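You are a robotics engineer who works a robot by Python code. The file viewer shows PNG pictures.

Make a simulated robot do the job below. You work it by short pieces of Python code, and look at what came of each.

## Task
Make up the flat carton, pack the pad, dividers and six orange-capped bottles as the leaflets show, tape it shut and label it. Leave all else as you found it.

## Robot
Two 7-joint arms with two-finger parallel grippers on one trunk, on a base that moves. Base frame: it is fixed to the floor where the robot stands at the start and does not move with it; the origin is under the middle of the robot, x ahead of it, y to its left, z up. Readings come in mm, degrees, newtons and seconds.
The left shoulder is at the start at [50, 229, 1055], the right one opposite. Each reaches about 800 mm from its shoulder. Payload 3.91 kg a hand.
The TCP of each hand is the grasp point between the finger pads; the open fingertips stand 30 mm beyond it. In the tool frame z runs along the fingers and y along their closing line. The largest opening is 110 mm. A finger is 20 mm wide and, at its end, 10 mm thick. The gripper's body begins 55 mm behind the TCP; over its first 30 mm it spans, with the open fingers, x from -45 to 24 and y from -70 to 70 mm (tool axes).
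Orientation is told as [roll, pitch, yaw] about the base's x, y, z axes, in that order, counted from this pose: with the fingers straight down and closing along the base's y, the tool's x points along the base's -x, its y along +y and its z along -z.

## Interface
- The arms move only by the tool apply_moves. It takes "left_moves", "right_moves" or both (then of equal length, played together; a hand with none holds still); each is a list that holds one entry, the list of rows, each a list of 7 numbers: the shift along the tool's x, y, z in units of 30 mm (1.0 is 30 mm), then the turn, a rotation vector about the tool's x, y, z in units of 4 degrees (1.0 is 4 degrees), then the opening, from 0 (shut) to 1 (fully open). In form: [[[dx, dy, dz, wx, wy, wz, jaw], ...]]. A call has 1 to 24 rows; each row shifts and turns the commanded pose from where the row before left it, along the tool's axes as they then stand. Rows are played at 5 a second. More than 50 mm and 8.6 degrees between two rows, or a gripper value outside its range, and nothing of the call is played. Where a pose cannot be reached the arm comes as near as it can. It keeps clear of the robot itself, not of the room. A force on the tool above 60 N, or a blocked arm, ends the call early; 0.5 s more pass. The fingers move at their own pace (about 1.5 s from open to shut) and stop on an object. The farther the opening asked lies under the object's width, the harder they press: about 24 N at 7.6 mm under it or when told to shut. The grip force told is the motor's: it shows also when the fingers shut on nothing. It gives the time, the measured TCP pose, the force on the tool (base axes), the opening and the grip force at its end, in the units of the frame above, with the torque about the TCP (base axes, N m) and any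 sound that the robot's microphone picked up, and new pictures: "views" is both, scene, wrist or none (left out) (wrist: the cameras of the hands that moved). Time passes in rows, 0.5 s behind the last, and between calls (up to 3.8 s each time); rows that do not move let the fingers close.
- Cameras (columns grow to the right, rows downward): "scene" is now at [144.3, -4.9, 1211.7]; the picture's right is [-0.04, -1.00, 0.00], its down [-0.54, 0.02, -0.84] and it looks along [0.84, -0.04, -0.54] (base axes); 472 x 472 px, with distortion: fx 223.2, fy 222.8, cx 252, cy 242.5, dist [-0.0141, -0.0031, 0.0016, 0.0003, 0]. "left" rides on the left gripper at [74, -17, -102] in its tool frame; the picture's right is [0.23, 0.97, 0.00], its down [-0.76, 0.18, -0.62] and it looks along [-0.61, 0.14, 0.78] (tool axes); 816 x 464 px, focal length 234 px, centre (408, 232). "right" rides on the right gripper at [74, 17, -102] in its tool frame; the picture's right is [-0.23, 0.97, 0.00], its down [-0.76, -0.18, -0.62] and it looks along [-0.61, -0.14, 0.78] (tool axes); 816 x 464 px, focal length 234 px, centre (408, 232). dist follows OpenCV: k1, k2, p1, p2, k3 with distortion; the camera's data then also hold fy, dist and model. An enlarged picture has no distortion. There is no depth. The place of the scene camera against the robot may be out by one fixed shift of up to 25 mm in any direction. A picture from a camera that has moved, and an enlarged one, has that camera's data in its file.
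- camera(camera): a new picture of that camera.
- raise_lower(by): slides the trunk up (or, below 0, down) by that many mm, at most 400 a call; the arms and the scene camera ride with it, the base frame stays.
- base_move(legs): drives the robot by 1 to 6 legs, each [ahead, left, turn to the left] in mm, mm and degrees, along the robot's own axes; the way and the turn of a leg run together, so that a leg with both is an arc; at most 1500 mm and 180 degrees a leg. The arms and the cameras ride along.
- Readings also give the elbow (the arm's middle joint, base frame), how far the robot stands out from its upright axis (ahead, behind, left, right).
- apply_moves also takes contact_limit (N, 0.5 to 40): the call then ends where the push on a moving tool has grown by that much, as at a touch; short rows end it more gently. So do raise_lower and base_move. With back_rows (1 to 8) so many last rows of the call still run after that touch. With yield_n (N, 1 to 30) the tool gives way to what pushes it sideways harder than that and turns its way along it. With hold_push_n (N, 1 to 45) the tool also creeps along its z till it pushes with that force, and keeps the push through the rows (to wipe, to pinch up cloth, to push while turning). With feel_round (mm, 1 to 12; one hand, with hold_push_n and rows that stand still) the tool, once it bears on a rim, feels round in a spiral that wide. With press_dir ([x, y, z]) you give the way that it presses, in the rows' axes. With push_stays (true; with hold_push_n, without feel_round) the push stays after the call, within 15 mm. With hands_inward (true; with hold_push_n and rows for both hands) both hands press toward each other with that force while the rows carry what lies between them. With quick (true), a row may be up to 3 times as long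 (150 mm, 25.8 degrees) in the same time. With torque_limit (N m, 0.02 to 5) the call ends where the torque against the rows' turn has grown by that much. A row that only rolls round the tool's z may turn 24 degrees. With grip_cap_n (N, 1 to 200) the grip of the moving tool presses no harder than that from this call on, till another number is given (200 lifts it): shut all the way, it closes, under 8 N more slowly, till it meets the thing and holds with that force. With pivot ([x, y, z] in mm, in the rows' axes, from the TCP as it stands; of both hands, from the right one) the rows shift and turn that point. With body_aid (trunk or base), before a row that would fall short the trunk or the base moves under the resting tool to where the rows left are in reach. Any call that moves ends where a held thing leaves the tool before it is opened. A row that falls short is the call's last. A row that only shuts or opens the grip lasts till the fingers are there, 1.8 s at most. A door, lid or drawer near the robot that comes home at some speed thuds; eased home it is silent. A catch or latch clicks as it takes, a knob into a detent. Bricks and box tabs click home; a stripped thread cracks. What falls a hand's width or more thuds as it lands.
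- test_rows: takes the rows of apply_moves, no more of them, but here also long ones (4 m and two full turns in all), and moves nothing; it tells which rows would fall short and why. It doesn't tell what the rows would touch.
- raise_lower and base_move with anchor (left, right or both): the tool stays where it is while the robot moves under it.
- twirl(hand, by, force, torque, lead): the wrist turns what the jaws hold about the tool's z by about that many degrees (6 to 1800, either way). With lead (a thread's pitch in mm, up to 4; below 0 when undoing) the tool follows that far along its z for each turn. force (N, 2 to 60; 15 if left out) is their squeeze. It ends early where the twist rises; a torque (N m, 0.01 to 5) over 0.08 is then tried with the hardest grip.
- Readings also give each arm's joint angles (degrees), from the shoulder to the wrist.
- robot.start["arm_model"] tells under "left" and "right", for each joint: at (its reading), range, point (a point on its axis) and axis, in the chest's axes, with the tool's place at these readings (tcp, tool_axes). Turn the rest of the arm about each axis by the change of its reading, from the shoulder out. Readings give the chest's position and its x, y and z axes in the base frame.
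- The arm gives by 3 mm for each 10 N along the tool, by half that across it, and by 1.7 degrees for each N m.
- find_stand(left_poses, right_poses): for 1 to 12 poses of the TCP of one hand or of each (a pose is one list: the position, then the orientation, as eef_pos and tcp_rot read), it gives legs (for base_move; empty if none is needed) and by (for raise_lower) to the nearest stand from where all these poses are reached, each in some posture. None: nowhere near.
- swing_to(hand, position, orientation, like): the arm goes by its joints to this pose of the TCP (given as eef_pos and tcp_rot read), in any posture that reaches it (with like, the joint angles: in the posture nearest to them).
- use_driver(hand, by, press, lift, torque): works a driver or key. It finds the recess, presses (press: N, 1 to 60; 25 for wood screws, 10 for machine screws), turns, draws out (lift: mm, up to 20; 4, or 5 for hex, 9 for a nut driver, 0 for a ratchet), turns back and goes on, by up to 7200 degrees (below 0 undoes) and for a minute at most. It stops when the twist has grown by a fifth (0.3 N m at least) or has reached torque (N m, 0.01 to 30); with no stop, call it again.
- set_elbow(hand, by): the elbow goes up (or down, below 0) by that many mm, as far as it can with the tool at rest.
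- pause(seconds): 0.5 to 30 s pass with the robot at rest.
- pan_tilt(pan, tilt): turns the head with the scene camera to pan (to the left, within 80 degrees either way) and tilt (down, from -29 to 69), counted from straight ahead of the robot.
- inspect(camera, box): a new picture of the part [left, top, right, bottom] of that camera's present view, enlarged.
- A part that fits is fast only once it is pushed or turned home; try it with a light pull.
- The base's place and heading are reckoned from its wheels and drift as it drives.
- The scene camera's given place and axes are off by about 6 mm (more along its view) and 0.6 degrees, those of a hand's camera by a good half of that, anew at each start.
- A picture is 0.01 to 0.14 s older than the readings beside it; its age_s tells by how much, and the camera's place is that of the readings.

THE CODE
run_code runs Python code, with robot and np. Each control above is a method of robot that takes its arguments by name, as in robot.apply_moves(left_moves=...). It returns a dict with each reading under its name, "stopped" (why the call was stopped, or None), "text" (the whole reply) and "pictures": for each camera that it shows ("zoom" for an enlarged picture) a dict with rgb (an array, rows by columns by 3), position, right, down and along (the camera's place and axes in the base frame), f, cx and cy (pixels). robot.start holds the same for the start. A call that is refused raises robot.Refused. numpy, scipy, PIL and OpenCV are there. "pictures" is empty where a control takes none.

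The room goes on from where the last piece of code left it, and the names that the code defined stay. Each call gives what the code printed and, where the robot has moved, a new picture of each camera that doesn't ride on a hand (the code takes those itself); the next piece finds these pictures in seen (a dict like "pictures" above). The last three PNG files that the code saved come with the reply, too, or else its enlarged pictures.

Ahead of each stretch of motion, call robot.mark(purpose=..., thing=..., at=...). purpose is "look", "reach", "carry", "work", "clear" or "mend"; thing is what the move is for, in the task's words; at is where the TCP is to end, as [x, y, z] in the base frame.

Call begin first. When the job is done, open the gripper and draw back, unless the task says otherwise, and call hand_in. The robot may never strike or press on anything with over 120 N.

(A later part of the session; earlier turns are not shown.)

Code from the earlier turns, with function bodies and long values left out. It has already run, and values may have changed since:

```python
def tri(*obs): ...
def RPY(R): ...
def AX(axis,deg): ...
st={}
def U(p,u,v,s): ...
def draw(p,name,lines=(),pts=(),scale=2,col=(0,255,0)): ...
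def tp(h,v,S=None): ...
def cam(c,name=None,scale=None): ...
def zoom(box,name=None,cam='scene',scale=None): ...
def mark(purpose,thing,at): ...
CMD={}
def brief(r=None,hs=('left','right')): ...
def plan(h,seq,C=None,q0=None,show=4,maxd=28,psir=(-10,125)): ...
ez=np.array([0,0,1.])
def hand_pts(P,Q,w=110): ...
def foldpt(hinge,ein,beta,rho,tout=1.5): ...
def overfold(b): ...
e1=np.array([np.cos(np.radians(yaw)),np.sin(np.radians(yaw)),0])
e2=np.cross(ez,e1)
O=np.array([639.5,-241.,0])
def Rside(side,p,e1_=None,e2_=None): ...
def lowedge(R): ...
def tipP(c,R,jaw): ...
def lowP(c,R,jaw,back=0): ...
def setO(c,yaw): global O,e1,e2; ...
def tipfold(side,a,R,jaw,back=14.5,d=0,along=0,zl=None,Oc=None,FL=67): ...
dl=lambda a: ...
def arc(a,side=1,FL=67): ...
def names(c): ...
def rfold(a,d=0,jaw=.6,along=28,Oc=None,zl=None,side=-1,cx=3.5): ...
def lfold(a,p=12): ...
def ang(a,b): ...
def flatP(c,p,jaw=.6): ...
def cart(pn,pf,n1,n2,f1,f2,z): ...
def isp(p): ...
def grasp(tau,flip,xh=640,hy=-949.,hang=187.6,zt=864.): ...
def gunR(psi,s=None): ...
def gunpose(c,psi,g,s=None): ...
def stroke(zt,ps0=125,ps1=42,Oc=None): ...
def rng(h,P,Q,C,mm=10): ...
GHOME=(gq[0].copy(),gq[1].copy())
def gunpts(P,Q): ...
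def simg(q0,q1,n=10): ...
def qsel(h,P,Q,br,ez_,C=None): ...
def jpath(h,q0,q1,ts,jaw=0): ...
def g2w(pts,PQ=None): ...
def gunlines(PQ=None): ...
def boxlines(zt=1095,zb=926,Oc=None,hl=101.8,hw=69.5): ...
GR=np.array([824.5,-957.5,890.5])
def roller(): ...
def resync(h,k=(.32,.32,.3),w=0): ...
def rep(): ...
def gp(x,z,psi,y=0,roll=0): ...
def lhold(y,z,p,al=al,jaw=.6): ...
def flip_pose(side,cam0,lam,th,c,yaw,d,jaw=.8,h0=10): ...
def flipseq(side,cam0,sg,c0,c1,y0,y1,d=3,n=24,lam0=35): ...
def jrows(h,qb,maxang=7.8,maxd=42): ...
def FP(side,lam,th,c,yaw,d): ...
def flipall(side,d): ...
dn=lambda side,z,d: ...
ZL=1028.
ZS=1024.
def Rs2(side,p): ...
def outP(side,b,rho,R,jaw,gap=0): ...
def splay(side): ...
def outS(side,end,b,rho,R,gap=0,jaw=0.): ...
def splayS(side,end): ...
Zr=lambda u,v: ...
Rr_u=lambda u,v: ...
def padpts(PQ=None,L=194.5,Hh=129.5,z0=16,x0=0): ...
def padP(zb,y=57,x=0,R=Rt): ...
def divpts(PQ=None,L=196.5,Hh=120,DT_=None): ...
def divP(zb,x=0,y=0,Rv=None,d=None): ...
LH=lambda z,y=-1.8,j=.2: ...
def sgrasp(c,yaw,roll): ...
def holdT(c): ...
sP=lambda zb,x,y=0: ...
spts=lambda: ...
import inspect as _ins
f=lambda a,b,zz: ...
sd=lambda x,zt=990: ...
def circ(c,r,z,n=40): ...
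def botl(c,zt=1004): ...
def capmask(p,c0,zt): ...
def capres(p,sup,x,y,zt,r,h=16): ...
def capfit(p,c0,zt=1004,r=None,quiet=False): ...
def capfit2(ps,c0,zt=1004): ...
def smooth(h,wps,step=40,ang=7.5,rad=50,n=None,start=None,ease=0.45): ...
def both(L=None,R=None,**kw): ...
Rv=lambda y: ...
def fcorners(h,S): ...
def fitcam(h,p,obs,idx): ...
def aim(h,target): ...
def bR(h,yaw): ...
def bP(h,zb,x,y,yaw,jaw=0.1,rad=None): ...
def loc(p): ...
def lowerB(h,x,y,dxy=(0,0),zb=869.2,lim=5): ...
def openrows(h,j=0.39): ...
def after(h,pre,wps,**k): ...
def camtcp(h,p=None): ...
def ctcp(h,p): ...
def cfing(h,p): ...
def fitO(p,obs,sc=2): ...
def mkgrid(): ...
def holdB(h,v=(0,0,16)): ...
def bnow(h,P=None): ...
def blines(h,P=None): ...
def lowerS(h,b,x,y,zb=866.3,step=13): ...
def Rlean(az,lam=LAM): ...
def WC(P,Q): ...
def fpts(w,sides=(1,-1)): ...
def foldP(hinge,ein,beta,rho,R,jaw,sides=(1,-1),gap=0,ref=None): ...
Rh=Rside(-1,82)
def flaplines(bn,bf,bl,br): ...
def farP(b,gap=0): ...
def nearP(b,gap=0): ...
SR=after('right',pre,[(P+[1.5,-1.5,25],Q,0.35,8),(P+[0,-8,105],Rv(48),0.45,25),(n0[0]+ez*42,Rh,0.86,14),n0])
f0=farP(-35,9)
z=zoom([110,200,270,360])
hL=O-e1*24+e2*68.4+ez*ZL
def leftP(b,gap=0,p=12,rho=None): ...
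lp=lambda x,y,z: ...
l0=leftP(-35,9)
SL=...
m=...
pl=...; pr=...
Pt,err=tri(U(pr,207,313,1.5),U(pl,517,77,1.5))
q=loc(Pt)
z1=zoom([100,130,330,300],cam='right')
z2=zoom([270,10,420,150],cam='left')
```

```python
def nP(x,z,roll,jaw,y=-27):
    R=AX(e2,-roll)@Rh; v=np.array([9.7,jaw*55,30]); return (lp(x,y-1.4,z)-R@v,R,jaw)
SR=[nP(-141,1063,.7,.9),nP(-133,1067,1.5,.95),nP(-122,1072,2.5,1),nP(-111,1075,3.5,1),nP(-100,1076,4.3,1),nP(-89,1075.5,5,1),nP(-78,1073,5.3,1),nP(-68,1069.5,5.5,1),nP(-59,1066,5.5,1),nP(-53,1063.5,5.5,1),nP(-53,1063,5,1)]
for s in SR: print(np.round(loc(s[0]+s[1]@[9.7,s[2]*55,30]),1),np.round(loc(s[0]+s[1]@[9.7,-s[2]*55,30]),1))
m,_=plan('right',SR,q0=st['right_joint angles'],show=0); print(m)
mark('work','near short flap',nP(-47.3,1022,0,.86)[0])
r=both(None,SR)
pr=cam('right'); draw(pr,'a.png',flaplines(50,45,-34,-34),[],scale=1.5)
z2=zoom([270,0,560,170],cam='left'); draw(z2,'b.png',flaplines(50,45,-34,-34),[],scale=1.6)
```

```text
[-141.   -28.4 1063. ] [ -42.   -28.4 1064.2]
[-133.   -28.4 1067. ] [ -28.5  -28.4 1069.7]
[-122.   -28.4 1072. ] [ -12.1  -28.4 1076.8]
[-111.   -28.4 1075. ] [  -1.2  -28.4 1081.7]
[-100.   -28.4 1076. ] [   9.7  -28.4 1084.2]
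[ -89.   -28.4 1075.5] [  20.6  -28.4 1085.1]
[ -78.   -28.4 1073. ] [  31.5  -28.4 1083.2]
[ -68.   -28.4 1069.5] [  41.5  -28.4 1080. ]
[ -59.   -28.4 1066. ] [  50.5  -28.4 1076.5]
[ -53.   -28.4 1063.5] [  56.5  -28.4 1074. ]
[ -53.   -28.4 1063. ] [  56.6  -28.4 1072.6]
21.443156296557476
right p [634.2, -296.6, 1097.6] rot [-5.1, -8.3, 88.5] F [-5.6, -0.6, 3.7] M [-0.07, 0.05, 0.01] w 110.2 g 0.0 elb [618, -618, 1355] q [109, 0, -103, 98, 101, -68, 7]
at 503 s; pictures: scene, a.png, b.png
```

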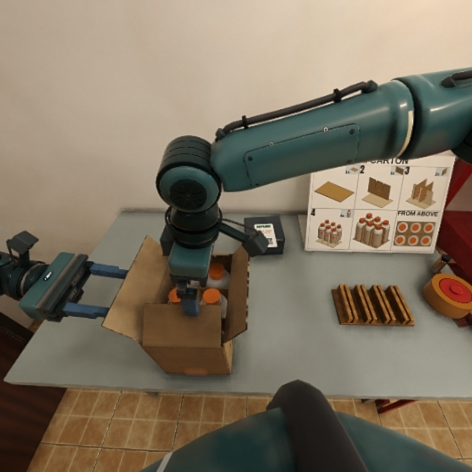

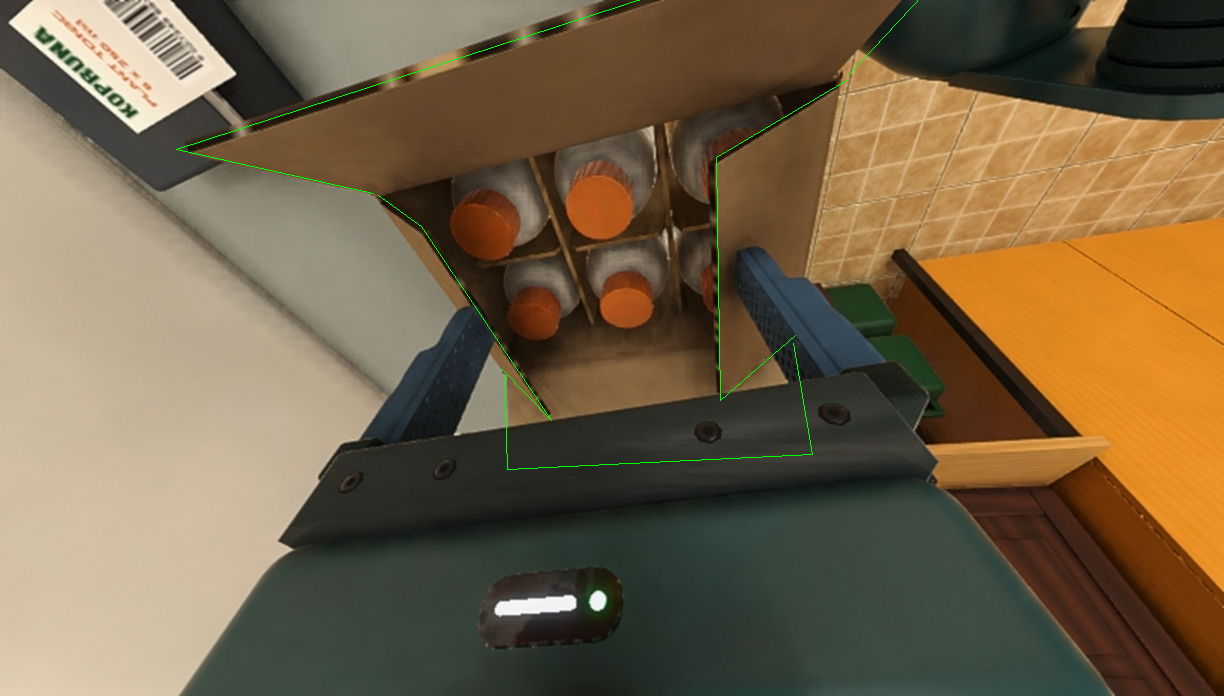

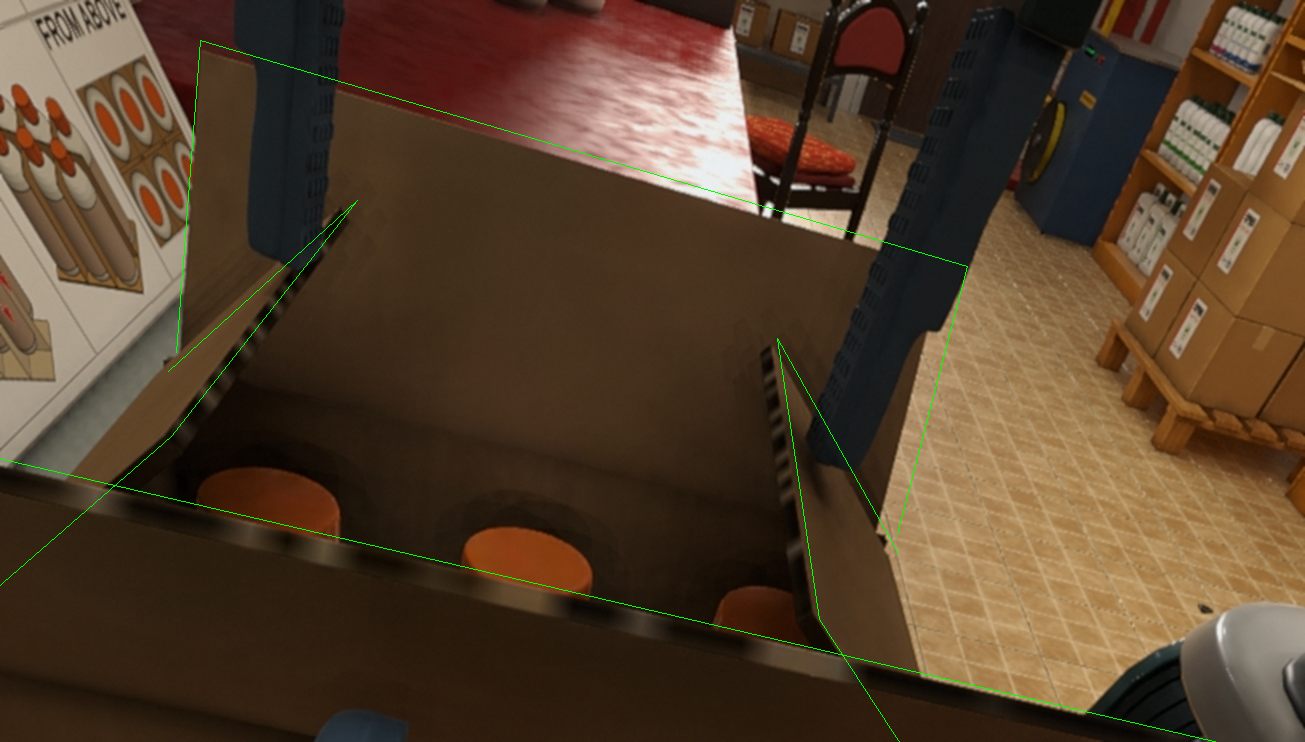

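```python
SR=[nP(-53,1061,3,1),nP(-53,1056,1,.98),nP(-51.5,1048,0,.94),nP(-49.5,1039,0,.9),nP(-48,1030,0,.87),nP(-47.3,1023.5,0,.86),nP(-47.3,1021,0,.86)]
r=both(None,SR)
z=zoom([110,220,270,380]); draw(z,'a.png',flaplines(92,92,-34,-34),[],scale=2)
pl=cam('left'); draw(pl,'b.png',flaplines(92,92,-34,-34),[],scale=1.5)
print(loc(tp('right',[9.7,47.3,30])),loc(tp('right',[9.7,-47.3,30])))
```

```text
right p [637.6, -297.2, 1053.6] rot [-0.2, -8.2, 87.7] F [-0.8, 2.4, 6.7] M [0.02, 0.07, -0.06] w 94.3 g 0.0 elb [624, -611, 1318] q [102, 0, -105, 95, 100, -66, 4]
[ -48.57  -29.34 1022.36] [  46.02  -30.21 1022.69]
at 505 s; pictures: scene, a.png, b.png
```

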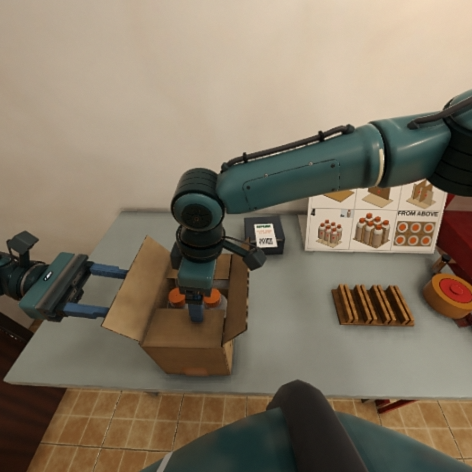

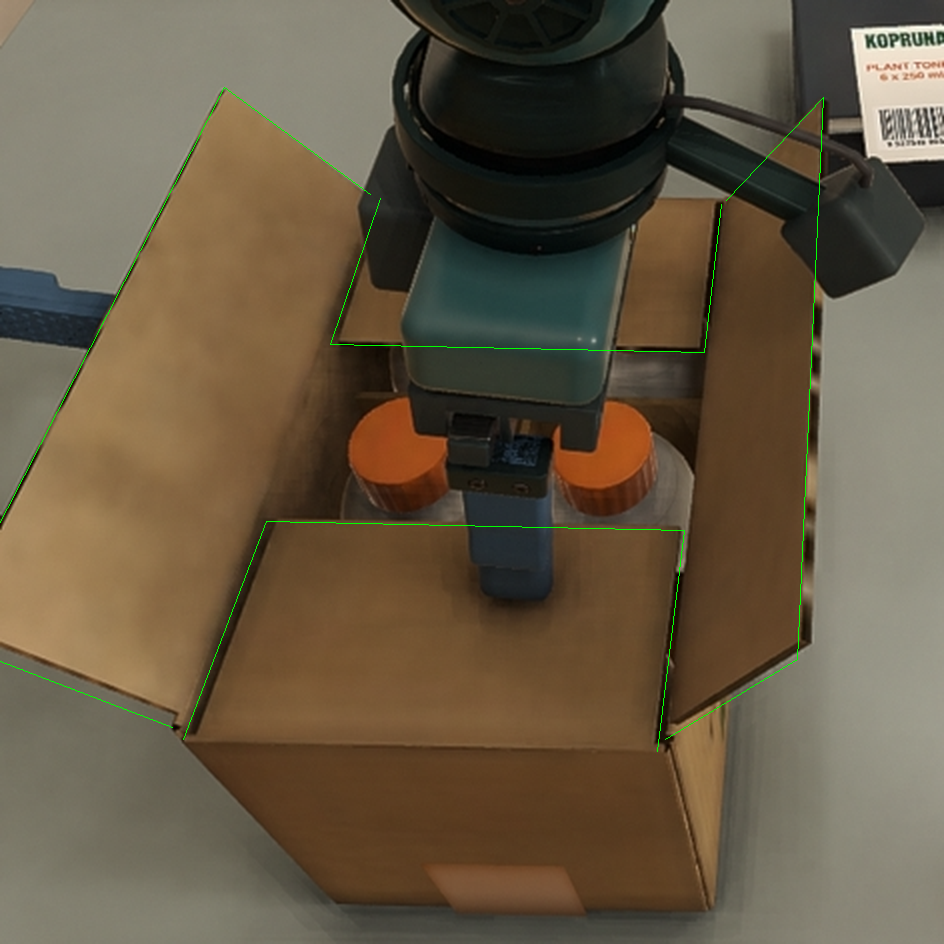

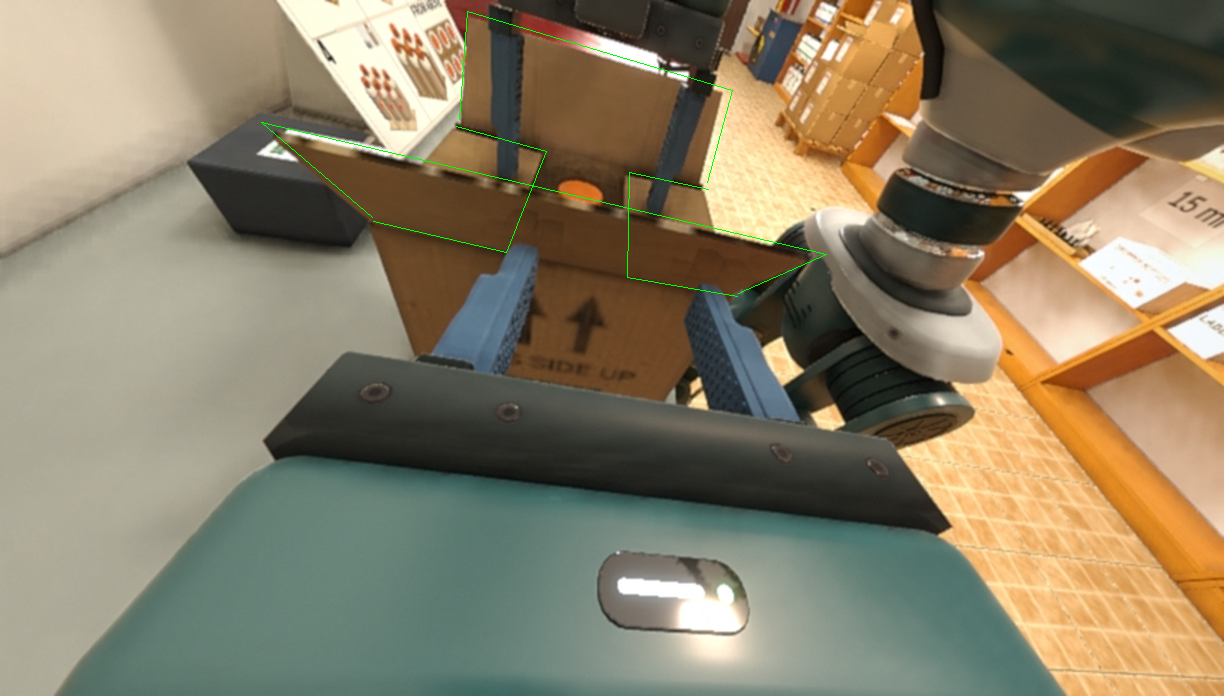

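```python
def leftP(b,gap=0,p=12,rho=None): return foldP(hL,-e2,b,rho or np.interp(b,[-35,12,52],[49,54,62]),Rside(1,p),0.6,gap=gap)
mark('work','left long flap',leftP(52)[0])
r=both([leftP(b,-1) for b in(-35,-25,-15,-5,5,15,25,35,44,52)],None,contact_limit=14)
brief()
z=zoom([110,220,270,380]); draw(z,'a.png',flaplines(92,92,52,-34),[],scale=2)
pl=cam('left'); draw(pl,'b.png',flaplines(92,92,52,-34),[],scale=1.5)
```

```text
left p [619.1, -217.2, 1077.5] rot [-2.2, 77.9, 85.7] F [1.1, 6.4, 2.4] M [0.03, 0.02, -0.02] w 66.2 g 0.1 elb [394, 127, 1230] q [67, 79, -93, 114, -14, 52, -108]
left p [619.1, -217.2, 1077.5] rot [-2.2, 77.9, 85.7] F [1.1, 6.4, 2.4] M [0.03, 0.02, -0.02] w 66.2 g 0.1 elb [394, 127, 1230] q [67, 79, -93, 114, -14, 52, -108]
right p [637.8, -294.9, 1051.4] rot [-0.2, -7.9, 87.7] F [-0.9, 0.3, 5.1] M [-0.07, 0.04, -0.01] w 94.6 g 0.2 elb [623, -614, 1318] q [102, 0, -105, 95, 100, -66, 4]
at 509 s; pictures: scene, a.png, b.png
```

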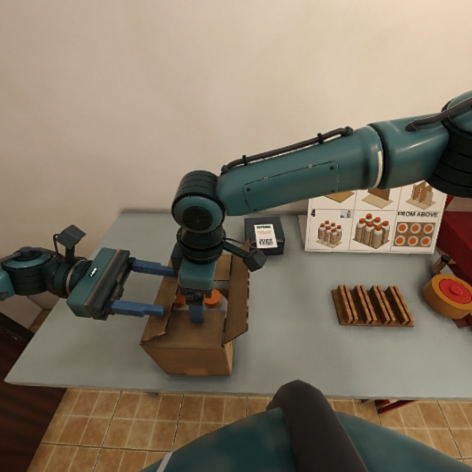

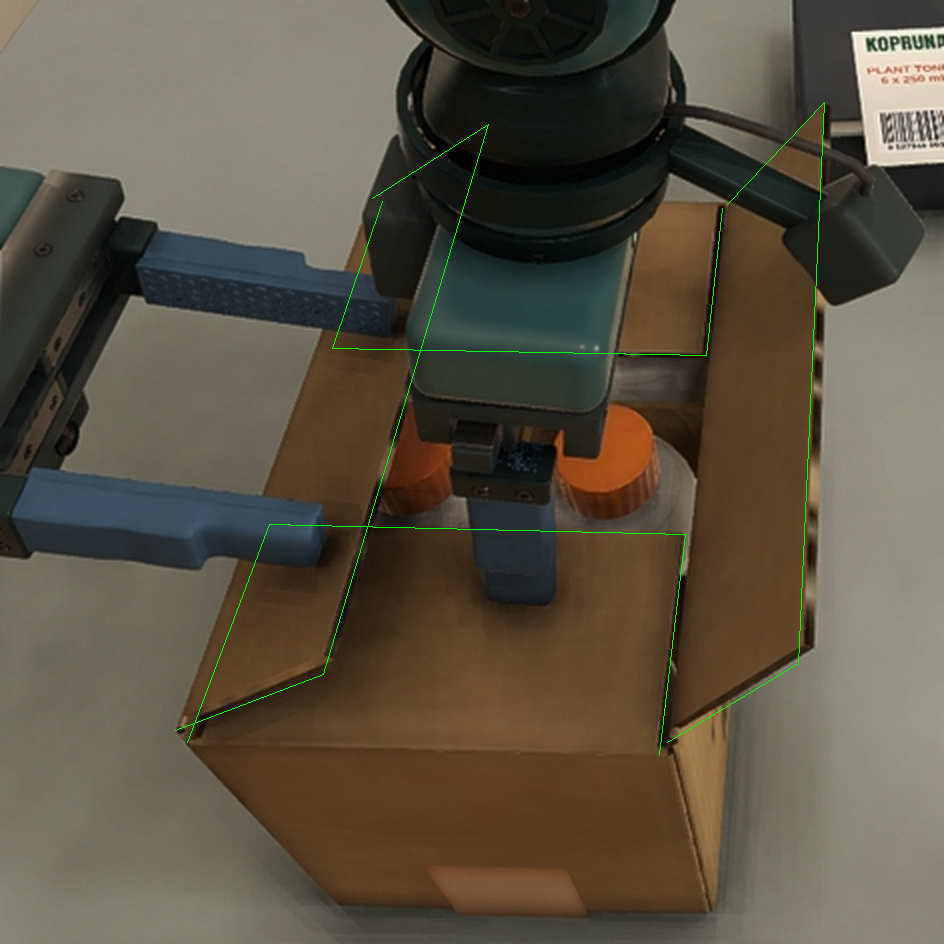

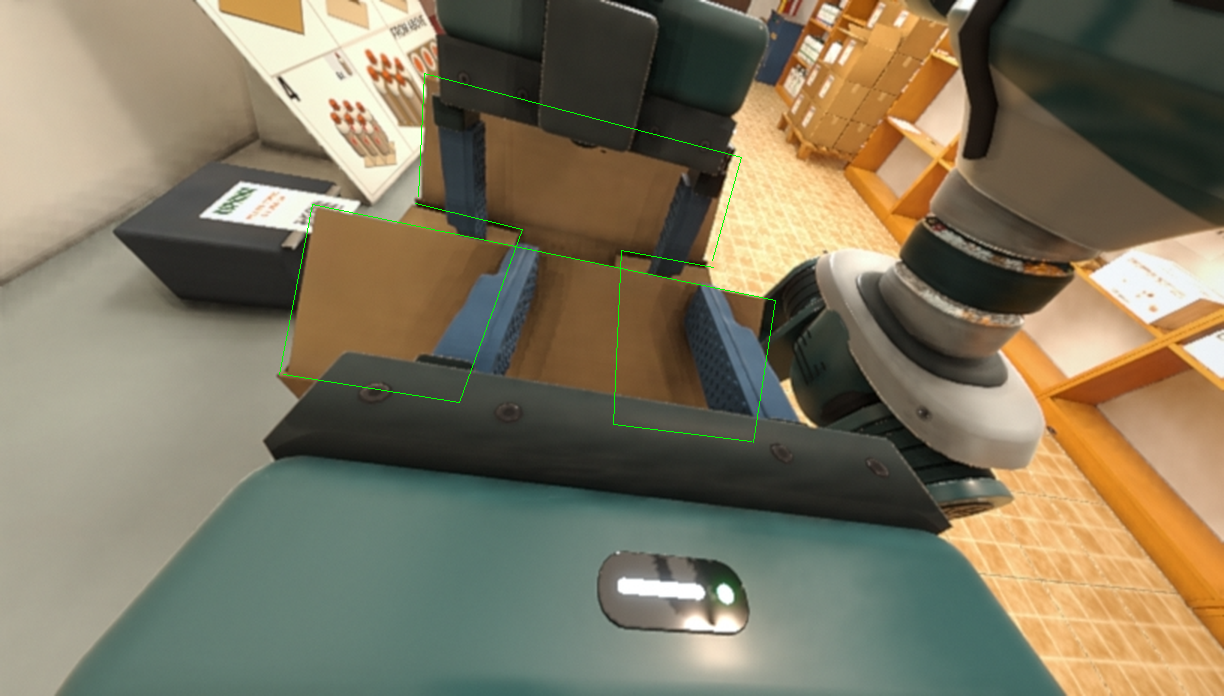

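```python
hR=O+e1*28-e2*68.4+ez*ZL; Rr=Rside(-1,75)
def rightP(b,gap=0):
    if b<-15: return (foldpt(hR,e2,b,67,1.5)-e2*gap-Rr@np.array([-9.7,0,18]),Rr,0.6)
    return foldP(hR,e2,b,np.interp(b,[-15,30,70,90],[55,51,50,54]),Rr,0.6,gap=gap)
r0=rightP(-36,8); P,Q=CMD['right']
SR=[(P,Q,.86)]+smooth('right',[(P+ez*78-e2*8+e1*8,Q,0.78,30),(r0[0]+ez*38-e2*5,Rr,0.6,16),r0],step=30)
SL=[leftP(58,-1,p=11,rho=63.5),leftP(62,-1,p=10,rho=64.5)]
for s in SR+[rightP(b) for b in(-35,-25,-16,-14,0,20,40,60,75,90)]: print(np.round(loc(s[0]+s[1][:,2]*30),1),end=' ')
m,_=plan('right',SR+[rightP(b) for b in range(-35,91,12)],q0=st['right_joint angles'],show=0); print(m)
mark('reach','right long flap',r0[0])
r=both(SL,SR)
z=zoom([110,220,290,380]); draw(z,'a.png',flaplines(88,88,62,-35),[],scale=2)
pl=cam('left'); draw(pl,'b.png',flaplines(88,88,62,-35),[],scale=1.5)
```

```text
[   0.   -18.8 1022.3] [   1.3  -20.  1034.6] [   3.6  -22.4 1057. ] [   6.7  -26.9 1083.8] [  11.8  -46.4 1100.3] [  17.   -72.3 1102.5] [  22.1  -98.4 1103.7] [  27.2 -123.7 1101.3] [  28.  -124.9 1079.5] [  28.  -123.3 1067.2] [  28.  -114.3 1067.9] [  28.  -104.3 1074. ] [  28.   -94.6 1077.9] [  28.   -92.6 1078.6] [  28.   -79.3 1081.7] [  28.   -59.5 1080. ] [  28.   -41.2 1071.4] [  28.   -26.9 1056.6] [  28.   -19.5 1042.6] [  28.   -14.4 1032. ] 22.975800927330283
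left p [617.4, -226.5, 1070.9] rot [-2.2, 80.2, 85.8] F [-0.5, 1.7, 4.1] M [-0.11, -0.03, 0.0] w 66.3 g 0.0 elb [399, 124, 1223] q [65, 77, -93, 114, -12, 51, -111]
right p [659.7, -406.2, 1094.4] rot [0.1, -15.2, 88.0] F [-0.6, 1.5, -0.9] M [0.03, 0.01, 0.0] w 66.0 g 0.0 elb [601, -748, 1322] q [103, 25, -101, 110, 101, -66, -6]
at 511 s; pictures: scene, a.png, b.png
```

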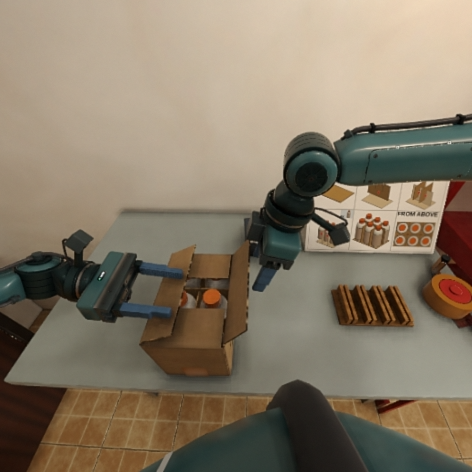

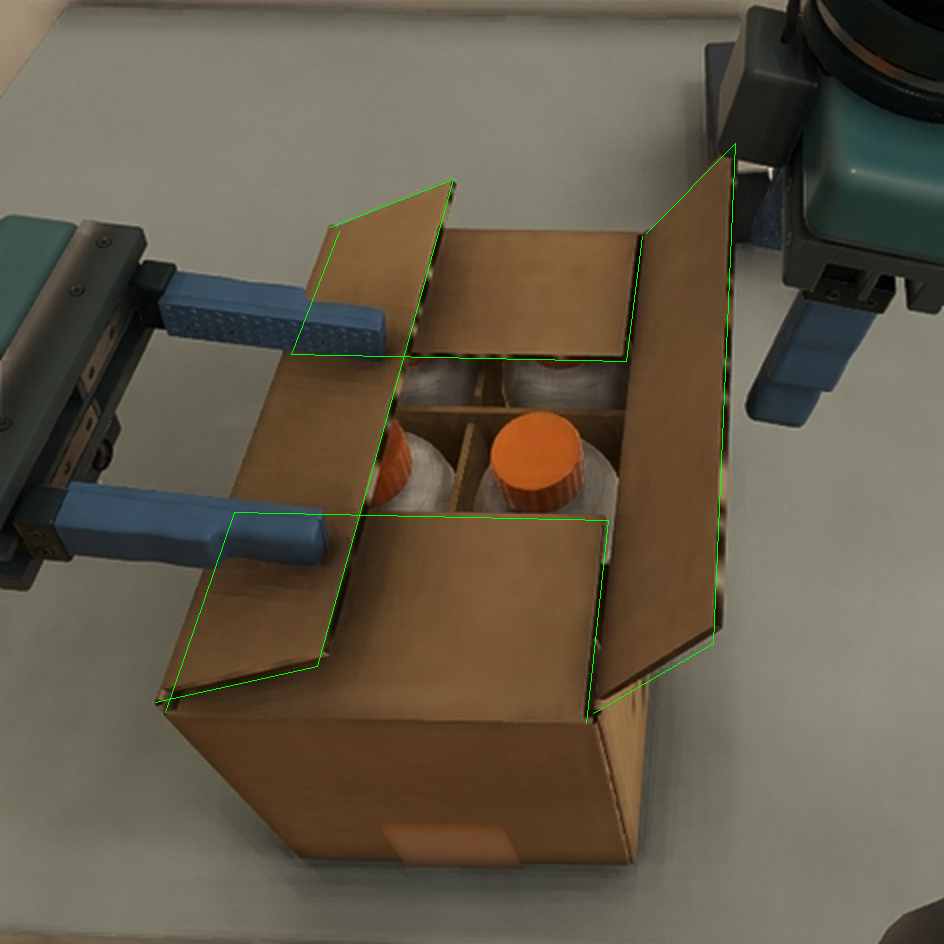

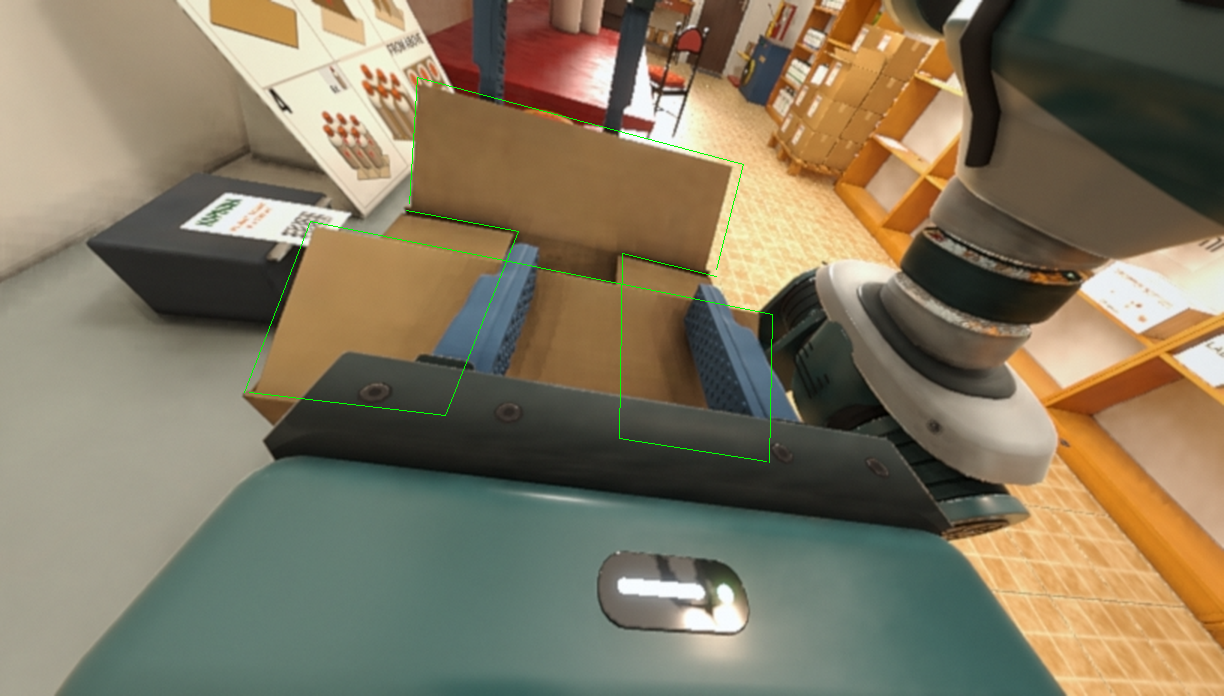

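```python
mark('work','right long flap',rightP(90)[0])
r=both(None,[rightP(b,-1) for b in(-35,-25,-14,-3,8,19,30,41,52,62,72,81,87,90)],contact_limit=14)
brief(None,['left'])
z=zoom([110,220,290,380]); draw(z,'a.png',flaplines(88,88,62,90),[],scale=2)
pl=cam('left'); draw(pl,'b.png',flaplines(88,88,62,90),[],scale=1.5)
print(loc(tp('right',[9.7,0,30])))
```

```text
right p [664.5, -296.7, 1060.4] rot [0.0, -15.1, 88.0] F [0.2, -2.7, 4.5] M [-0.1, -0.02, 0.03] w 66.0 g 0.1 elb [627, -637, 1305] q [100, 4, -103, 94, 100, -62, -1]
left p [617.4, -227.0, 1070.6] rot [-2.0, 80.1, 85.8] F [0.4, 0.7, 2.5] M [-0.06, -0.03, 0.02] w 66.3 g 0.1 elb [404, 124, 1224] q [67, 77, -94, 114, -11, 51, -111]
[  25.53  -24.66 1028.91]
at 517 s; pictures: scene, a.png, b.png
```

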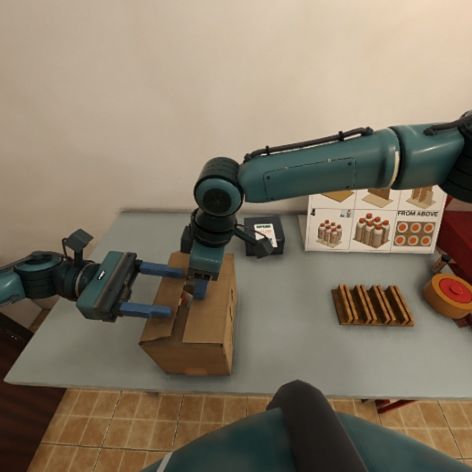

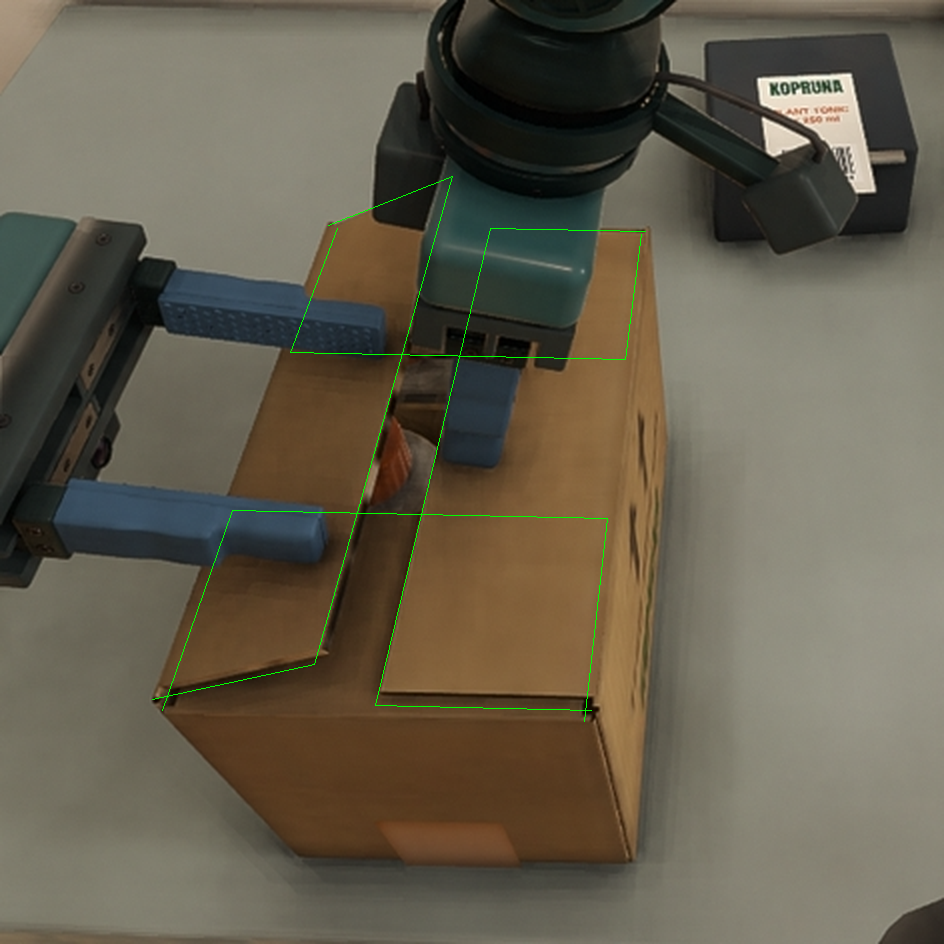

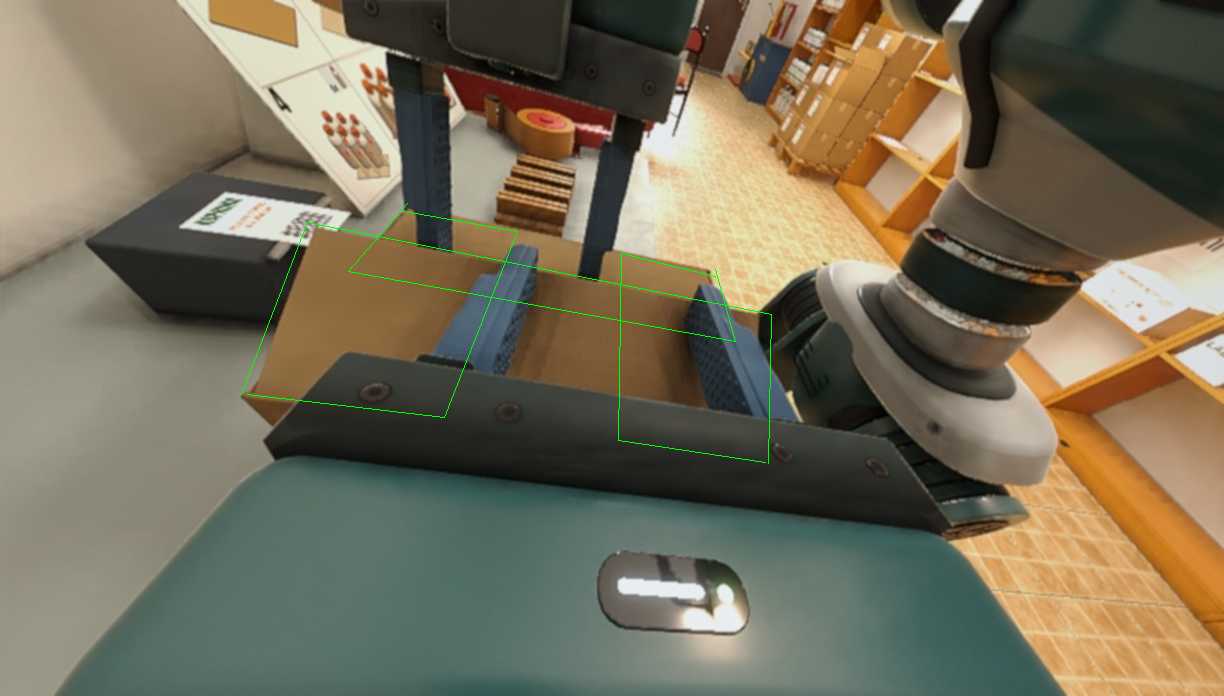

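```python
SL=[leftP(68,-1,p=8,rho=68),leftP(74,-1,p=6,rho=72),leftP(80,-1,p=4,rho=76.5),leftP(85,-1,p=2.5,rho=79),flatP(lp(-24,-11,1030),1.5),flatP(lp(-24,-11,1026.5),1.5)]
for s in SL: print(np.round(loc(s[0]+s[1]@[-10,0,30]),1),end=' ')
mark('work','left long flap',SL[-1][0])
r=both(SL,None)
brief(None,['right'])
z=zoom([110,220,290,380]); draw(z,'a.png',flaplines(90,90,90,90)[2:],[],scale=2)
pl=cam('left'); draw(pl,'b.png',flaplines(90,90,90,90)[2:],[],scale=1.5)
print(loc(tp('left',[-10,0,30])),loc(tp('left',[-10,0,-50])))
```

```text
[ -24.    10.1 1051.8] [ -24.     2.6 1046.3] [ -24.    -4.9 1039.2] [ -24.    -9.1 1033.5] [ -24.  -11. 1030.] [ -24.   -11.  1026.5] left p [616.2, -252.3, 1038.2] rot [-7.4, 88.7, 80.3] F [-1.5, 2.5, 7.7] M [-0.03, 0.18, -0.07] w 66.5 g 1.1 elb [428, 109, 1189] q [57, 70, -93, 108, -2, 52, -125]
right p [664.9, -296.6, 1060.6] rot [0.0, -15.2, 88.0] F [0.7, -2.2, 3.4] M [-0.06, -0.02, -0.01] w 66.0 g 0.1 elb [627, -637, 1305] q [100, 4, -103, 93, 99, -62, -1]
[ -24.36  -10.01 1027.53] [ -23.67   69.96 1029.33]
at 519 s; pictures: scene, a.png, b.png
```

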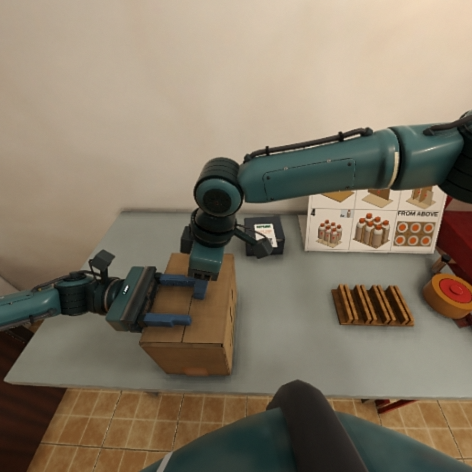

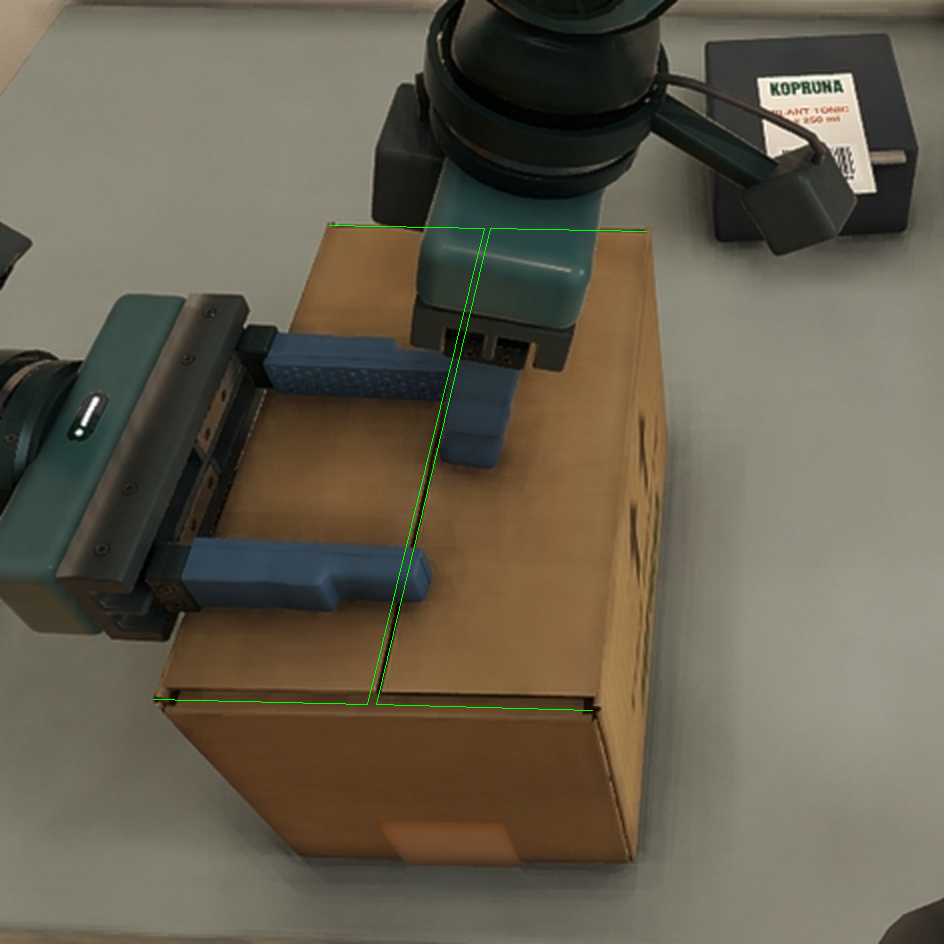

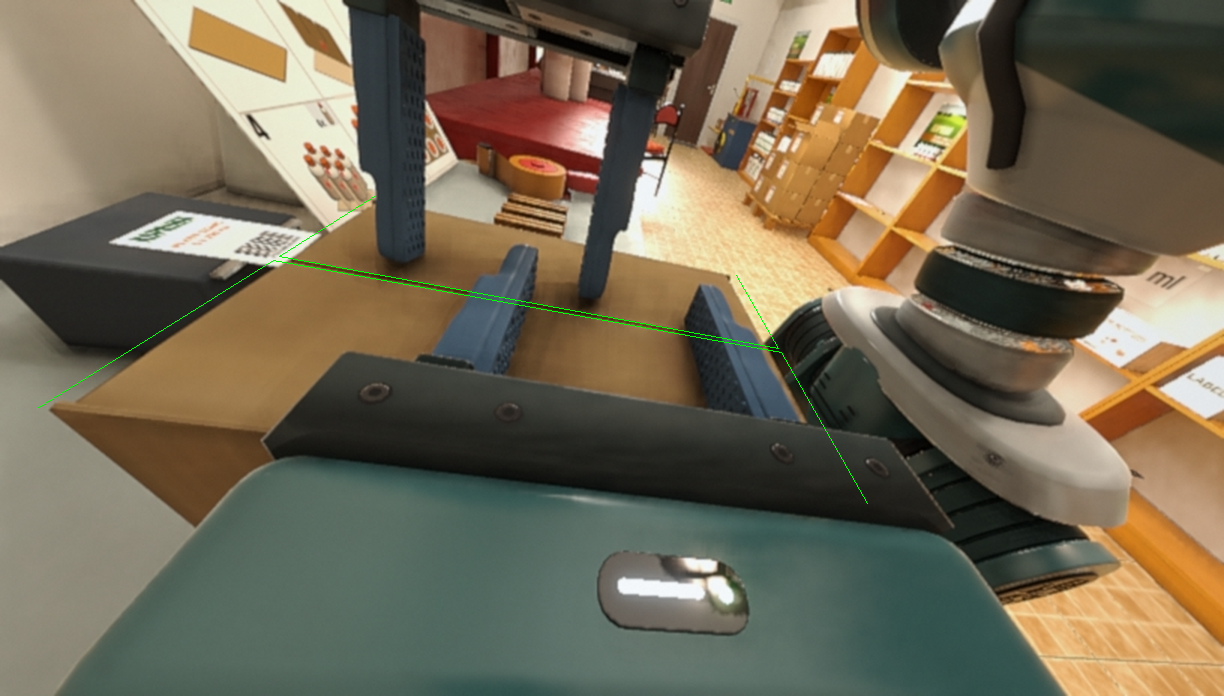

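```python
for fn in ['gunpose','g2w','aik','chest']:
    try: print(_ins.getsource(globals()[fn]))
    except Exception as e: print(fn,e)
print(GHOME[0],RPY(GHOME[1]),GR,st['chest position'],st['robot x, y, heading'],st['trunk travel left (down, up)'])
g=GHOME
ZTOP=1029.5
TP=[(135,ZTOP-45,126),(113.5,ZTOP-45,126),(113.5,ZTOP-5,126),(105,ZTOP+10,115),(90,ZTOP+12,105),(48,ZTOP+12,90),(0,ZTOP+12,78),(-50,ZTOP+12,66),(-100,ZTOP+12,55),(-113.5,ZTOP-2,45),(-113.5,ZTOP-50,42),(-113.5,ZTOP-50,63)]
for x,z_,ps in TP:
    P,Q,_=gp(x,z_,ps); gpt=gunpts(P,Q); hp=hand_pts(P,Q,22)
    print((x,z_,ps),'TCP',np.round(P),'z',np.round(Q[:,2]*100),'gun low',np.round(gpt[gpt[:,2].argmin()]),'hand low',np.round(hp[hp[:,2].argmin()]),'maxx',np.round(np.r_[gpt,hp][:,0].max()),'minx',np.round(np.r_[gpt,hp][:,0].min()))
import re
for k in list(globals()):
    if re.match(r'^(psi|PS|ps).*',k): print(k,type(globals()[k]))
```

```text
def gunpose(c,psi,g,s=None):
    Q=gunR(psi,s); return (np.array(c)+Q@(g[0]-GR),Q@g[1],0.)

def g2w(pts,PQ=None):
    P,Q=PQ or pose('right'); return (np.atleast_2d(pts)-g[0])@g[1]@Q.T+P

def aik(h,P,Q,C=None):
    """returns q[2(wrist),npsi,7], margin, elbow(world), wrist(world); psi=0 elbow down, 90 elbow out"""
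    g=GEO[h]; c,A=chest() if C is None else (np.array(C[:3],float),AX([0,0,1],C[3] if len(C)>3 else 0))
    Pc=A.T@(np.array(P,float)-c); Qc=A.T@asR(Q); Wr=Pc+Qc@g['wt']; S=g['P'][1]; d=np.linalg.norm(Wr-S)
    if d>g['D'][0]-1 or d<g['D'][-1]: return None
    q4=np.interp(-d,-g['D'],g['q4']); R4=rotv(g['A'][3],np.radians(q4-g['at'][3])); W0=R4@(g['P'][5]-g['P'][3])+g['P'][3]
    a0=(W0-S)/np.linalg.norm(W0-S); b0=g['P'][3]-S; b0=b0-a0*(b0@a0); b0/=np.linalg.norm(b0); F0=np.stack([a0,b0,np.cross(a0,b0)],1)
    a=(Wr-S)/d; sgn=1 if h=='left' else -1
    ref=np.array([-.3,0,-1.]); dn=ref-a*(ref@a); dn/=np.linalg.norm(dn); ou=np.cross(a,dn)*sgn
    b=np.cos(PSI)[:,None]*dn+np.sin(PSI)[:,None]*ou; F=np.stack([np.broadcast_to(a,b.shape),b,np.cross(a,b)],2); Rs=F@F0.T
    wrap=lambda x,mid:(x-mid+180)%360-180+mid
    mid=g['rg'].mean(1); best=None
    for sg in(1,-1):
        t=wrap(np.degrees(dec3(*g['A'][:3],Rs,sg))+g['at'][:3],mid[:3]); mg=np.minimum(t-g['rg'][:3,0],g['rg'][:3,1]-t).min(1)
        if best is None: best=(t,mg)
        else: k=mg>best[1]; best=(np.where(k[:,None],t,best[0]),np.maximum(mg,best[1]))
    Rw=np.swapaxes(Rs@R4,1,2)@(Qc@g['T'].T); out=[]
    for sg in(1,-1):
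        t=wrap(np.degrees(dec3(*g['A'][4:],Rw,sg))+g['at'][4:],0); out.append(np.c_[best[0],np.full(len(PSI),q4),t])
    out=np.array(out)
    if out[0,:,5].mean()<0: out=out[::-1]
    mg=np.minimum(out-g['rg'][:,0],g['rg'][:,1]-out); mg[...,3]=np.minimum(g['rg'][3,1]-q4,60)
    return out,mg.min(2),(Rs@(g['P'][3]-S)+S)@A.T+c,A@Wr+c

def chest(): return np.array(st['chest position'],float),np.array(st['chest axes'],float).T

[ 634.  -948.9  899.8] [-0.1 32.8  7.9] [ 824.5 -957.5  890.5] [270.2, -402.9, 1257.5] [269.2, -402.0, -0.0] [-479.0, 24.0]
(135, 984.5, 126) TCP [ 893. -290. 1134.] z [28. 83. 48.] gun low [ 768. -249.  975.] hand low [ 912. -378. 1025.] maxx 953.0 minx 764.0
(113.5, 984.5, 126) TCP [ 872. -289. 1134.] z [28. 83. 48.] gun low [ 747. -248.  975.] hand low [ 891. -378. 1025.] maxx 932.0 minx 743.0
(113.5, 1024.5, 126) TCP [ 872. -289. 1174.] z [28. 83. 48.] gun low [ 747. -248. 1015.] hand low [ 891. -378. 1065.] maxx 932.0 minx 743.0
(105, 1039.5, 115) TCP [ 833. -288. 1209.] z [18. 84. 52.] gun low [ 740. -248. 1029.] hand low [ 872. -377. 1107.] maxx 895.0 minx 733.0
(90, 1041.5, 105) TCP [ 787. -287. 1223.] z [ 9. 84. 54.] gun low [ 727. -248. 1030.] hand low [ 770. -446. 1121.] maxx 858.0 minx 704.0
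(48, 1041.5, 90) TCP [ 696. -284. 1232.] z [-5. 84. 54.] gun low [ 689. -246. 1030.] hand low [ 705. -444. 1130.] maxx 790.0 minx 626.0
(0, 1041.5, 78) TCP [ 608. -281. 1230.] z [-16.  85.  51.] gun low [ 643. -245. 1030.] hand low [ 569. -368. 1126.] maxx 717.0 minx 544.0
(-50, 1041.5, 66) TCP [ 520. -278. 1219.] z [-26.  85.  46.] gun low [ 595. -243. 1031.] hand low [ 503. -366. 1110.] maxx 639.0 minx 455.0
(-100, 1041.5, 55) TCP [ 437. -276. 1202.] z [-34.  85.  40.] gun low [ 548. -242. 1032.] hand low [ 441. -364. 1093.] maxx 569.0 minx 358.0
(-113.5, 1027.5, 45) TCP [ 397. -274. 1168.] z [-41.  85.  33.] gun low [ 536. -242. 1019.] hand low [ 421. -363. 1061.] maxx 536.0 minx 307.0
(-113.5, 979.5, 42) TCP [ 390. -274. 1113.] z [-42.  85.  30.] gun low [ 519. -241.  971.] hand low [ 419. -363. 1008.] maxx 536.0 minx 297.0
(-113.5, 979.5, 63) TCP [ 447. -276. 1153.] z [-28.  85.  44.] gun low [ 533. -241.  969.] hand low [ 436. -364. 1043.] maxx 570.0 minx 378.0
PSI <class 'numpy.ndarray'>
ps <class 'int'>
at 519 s; pictures: none, as the robot has not moved
```

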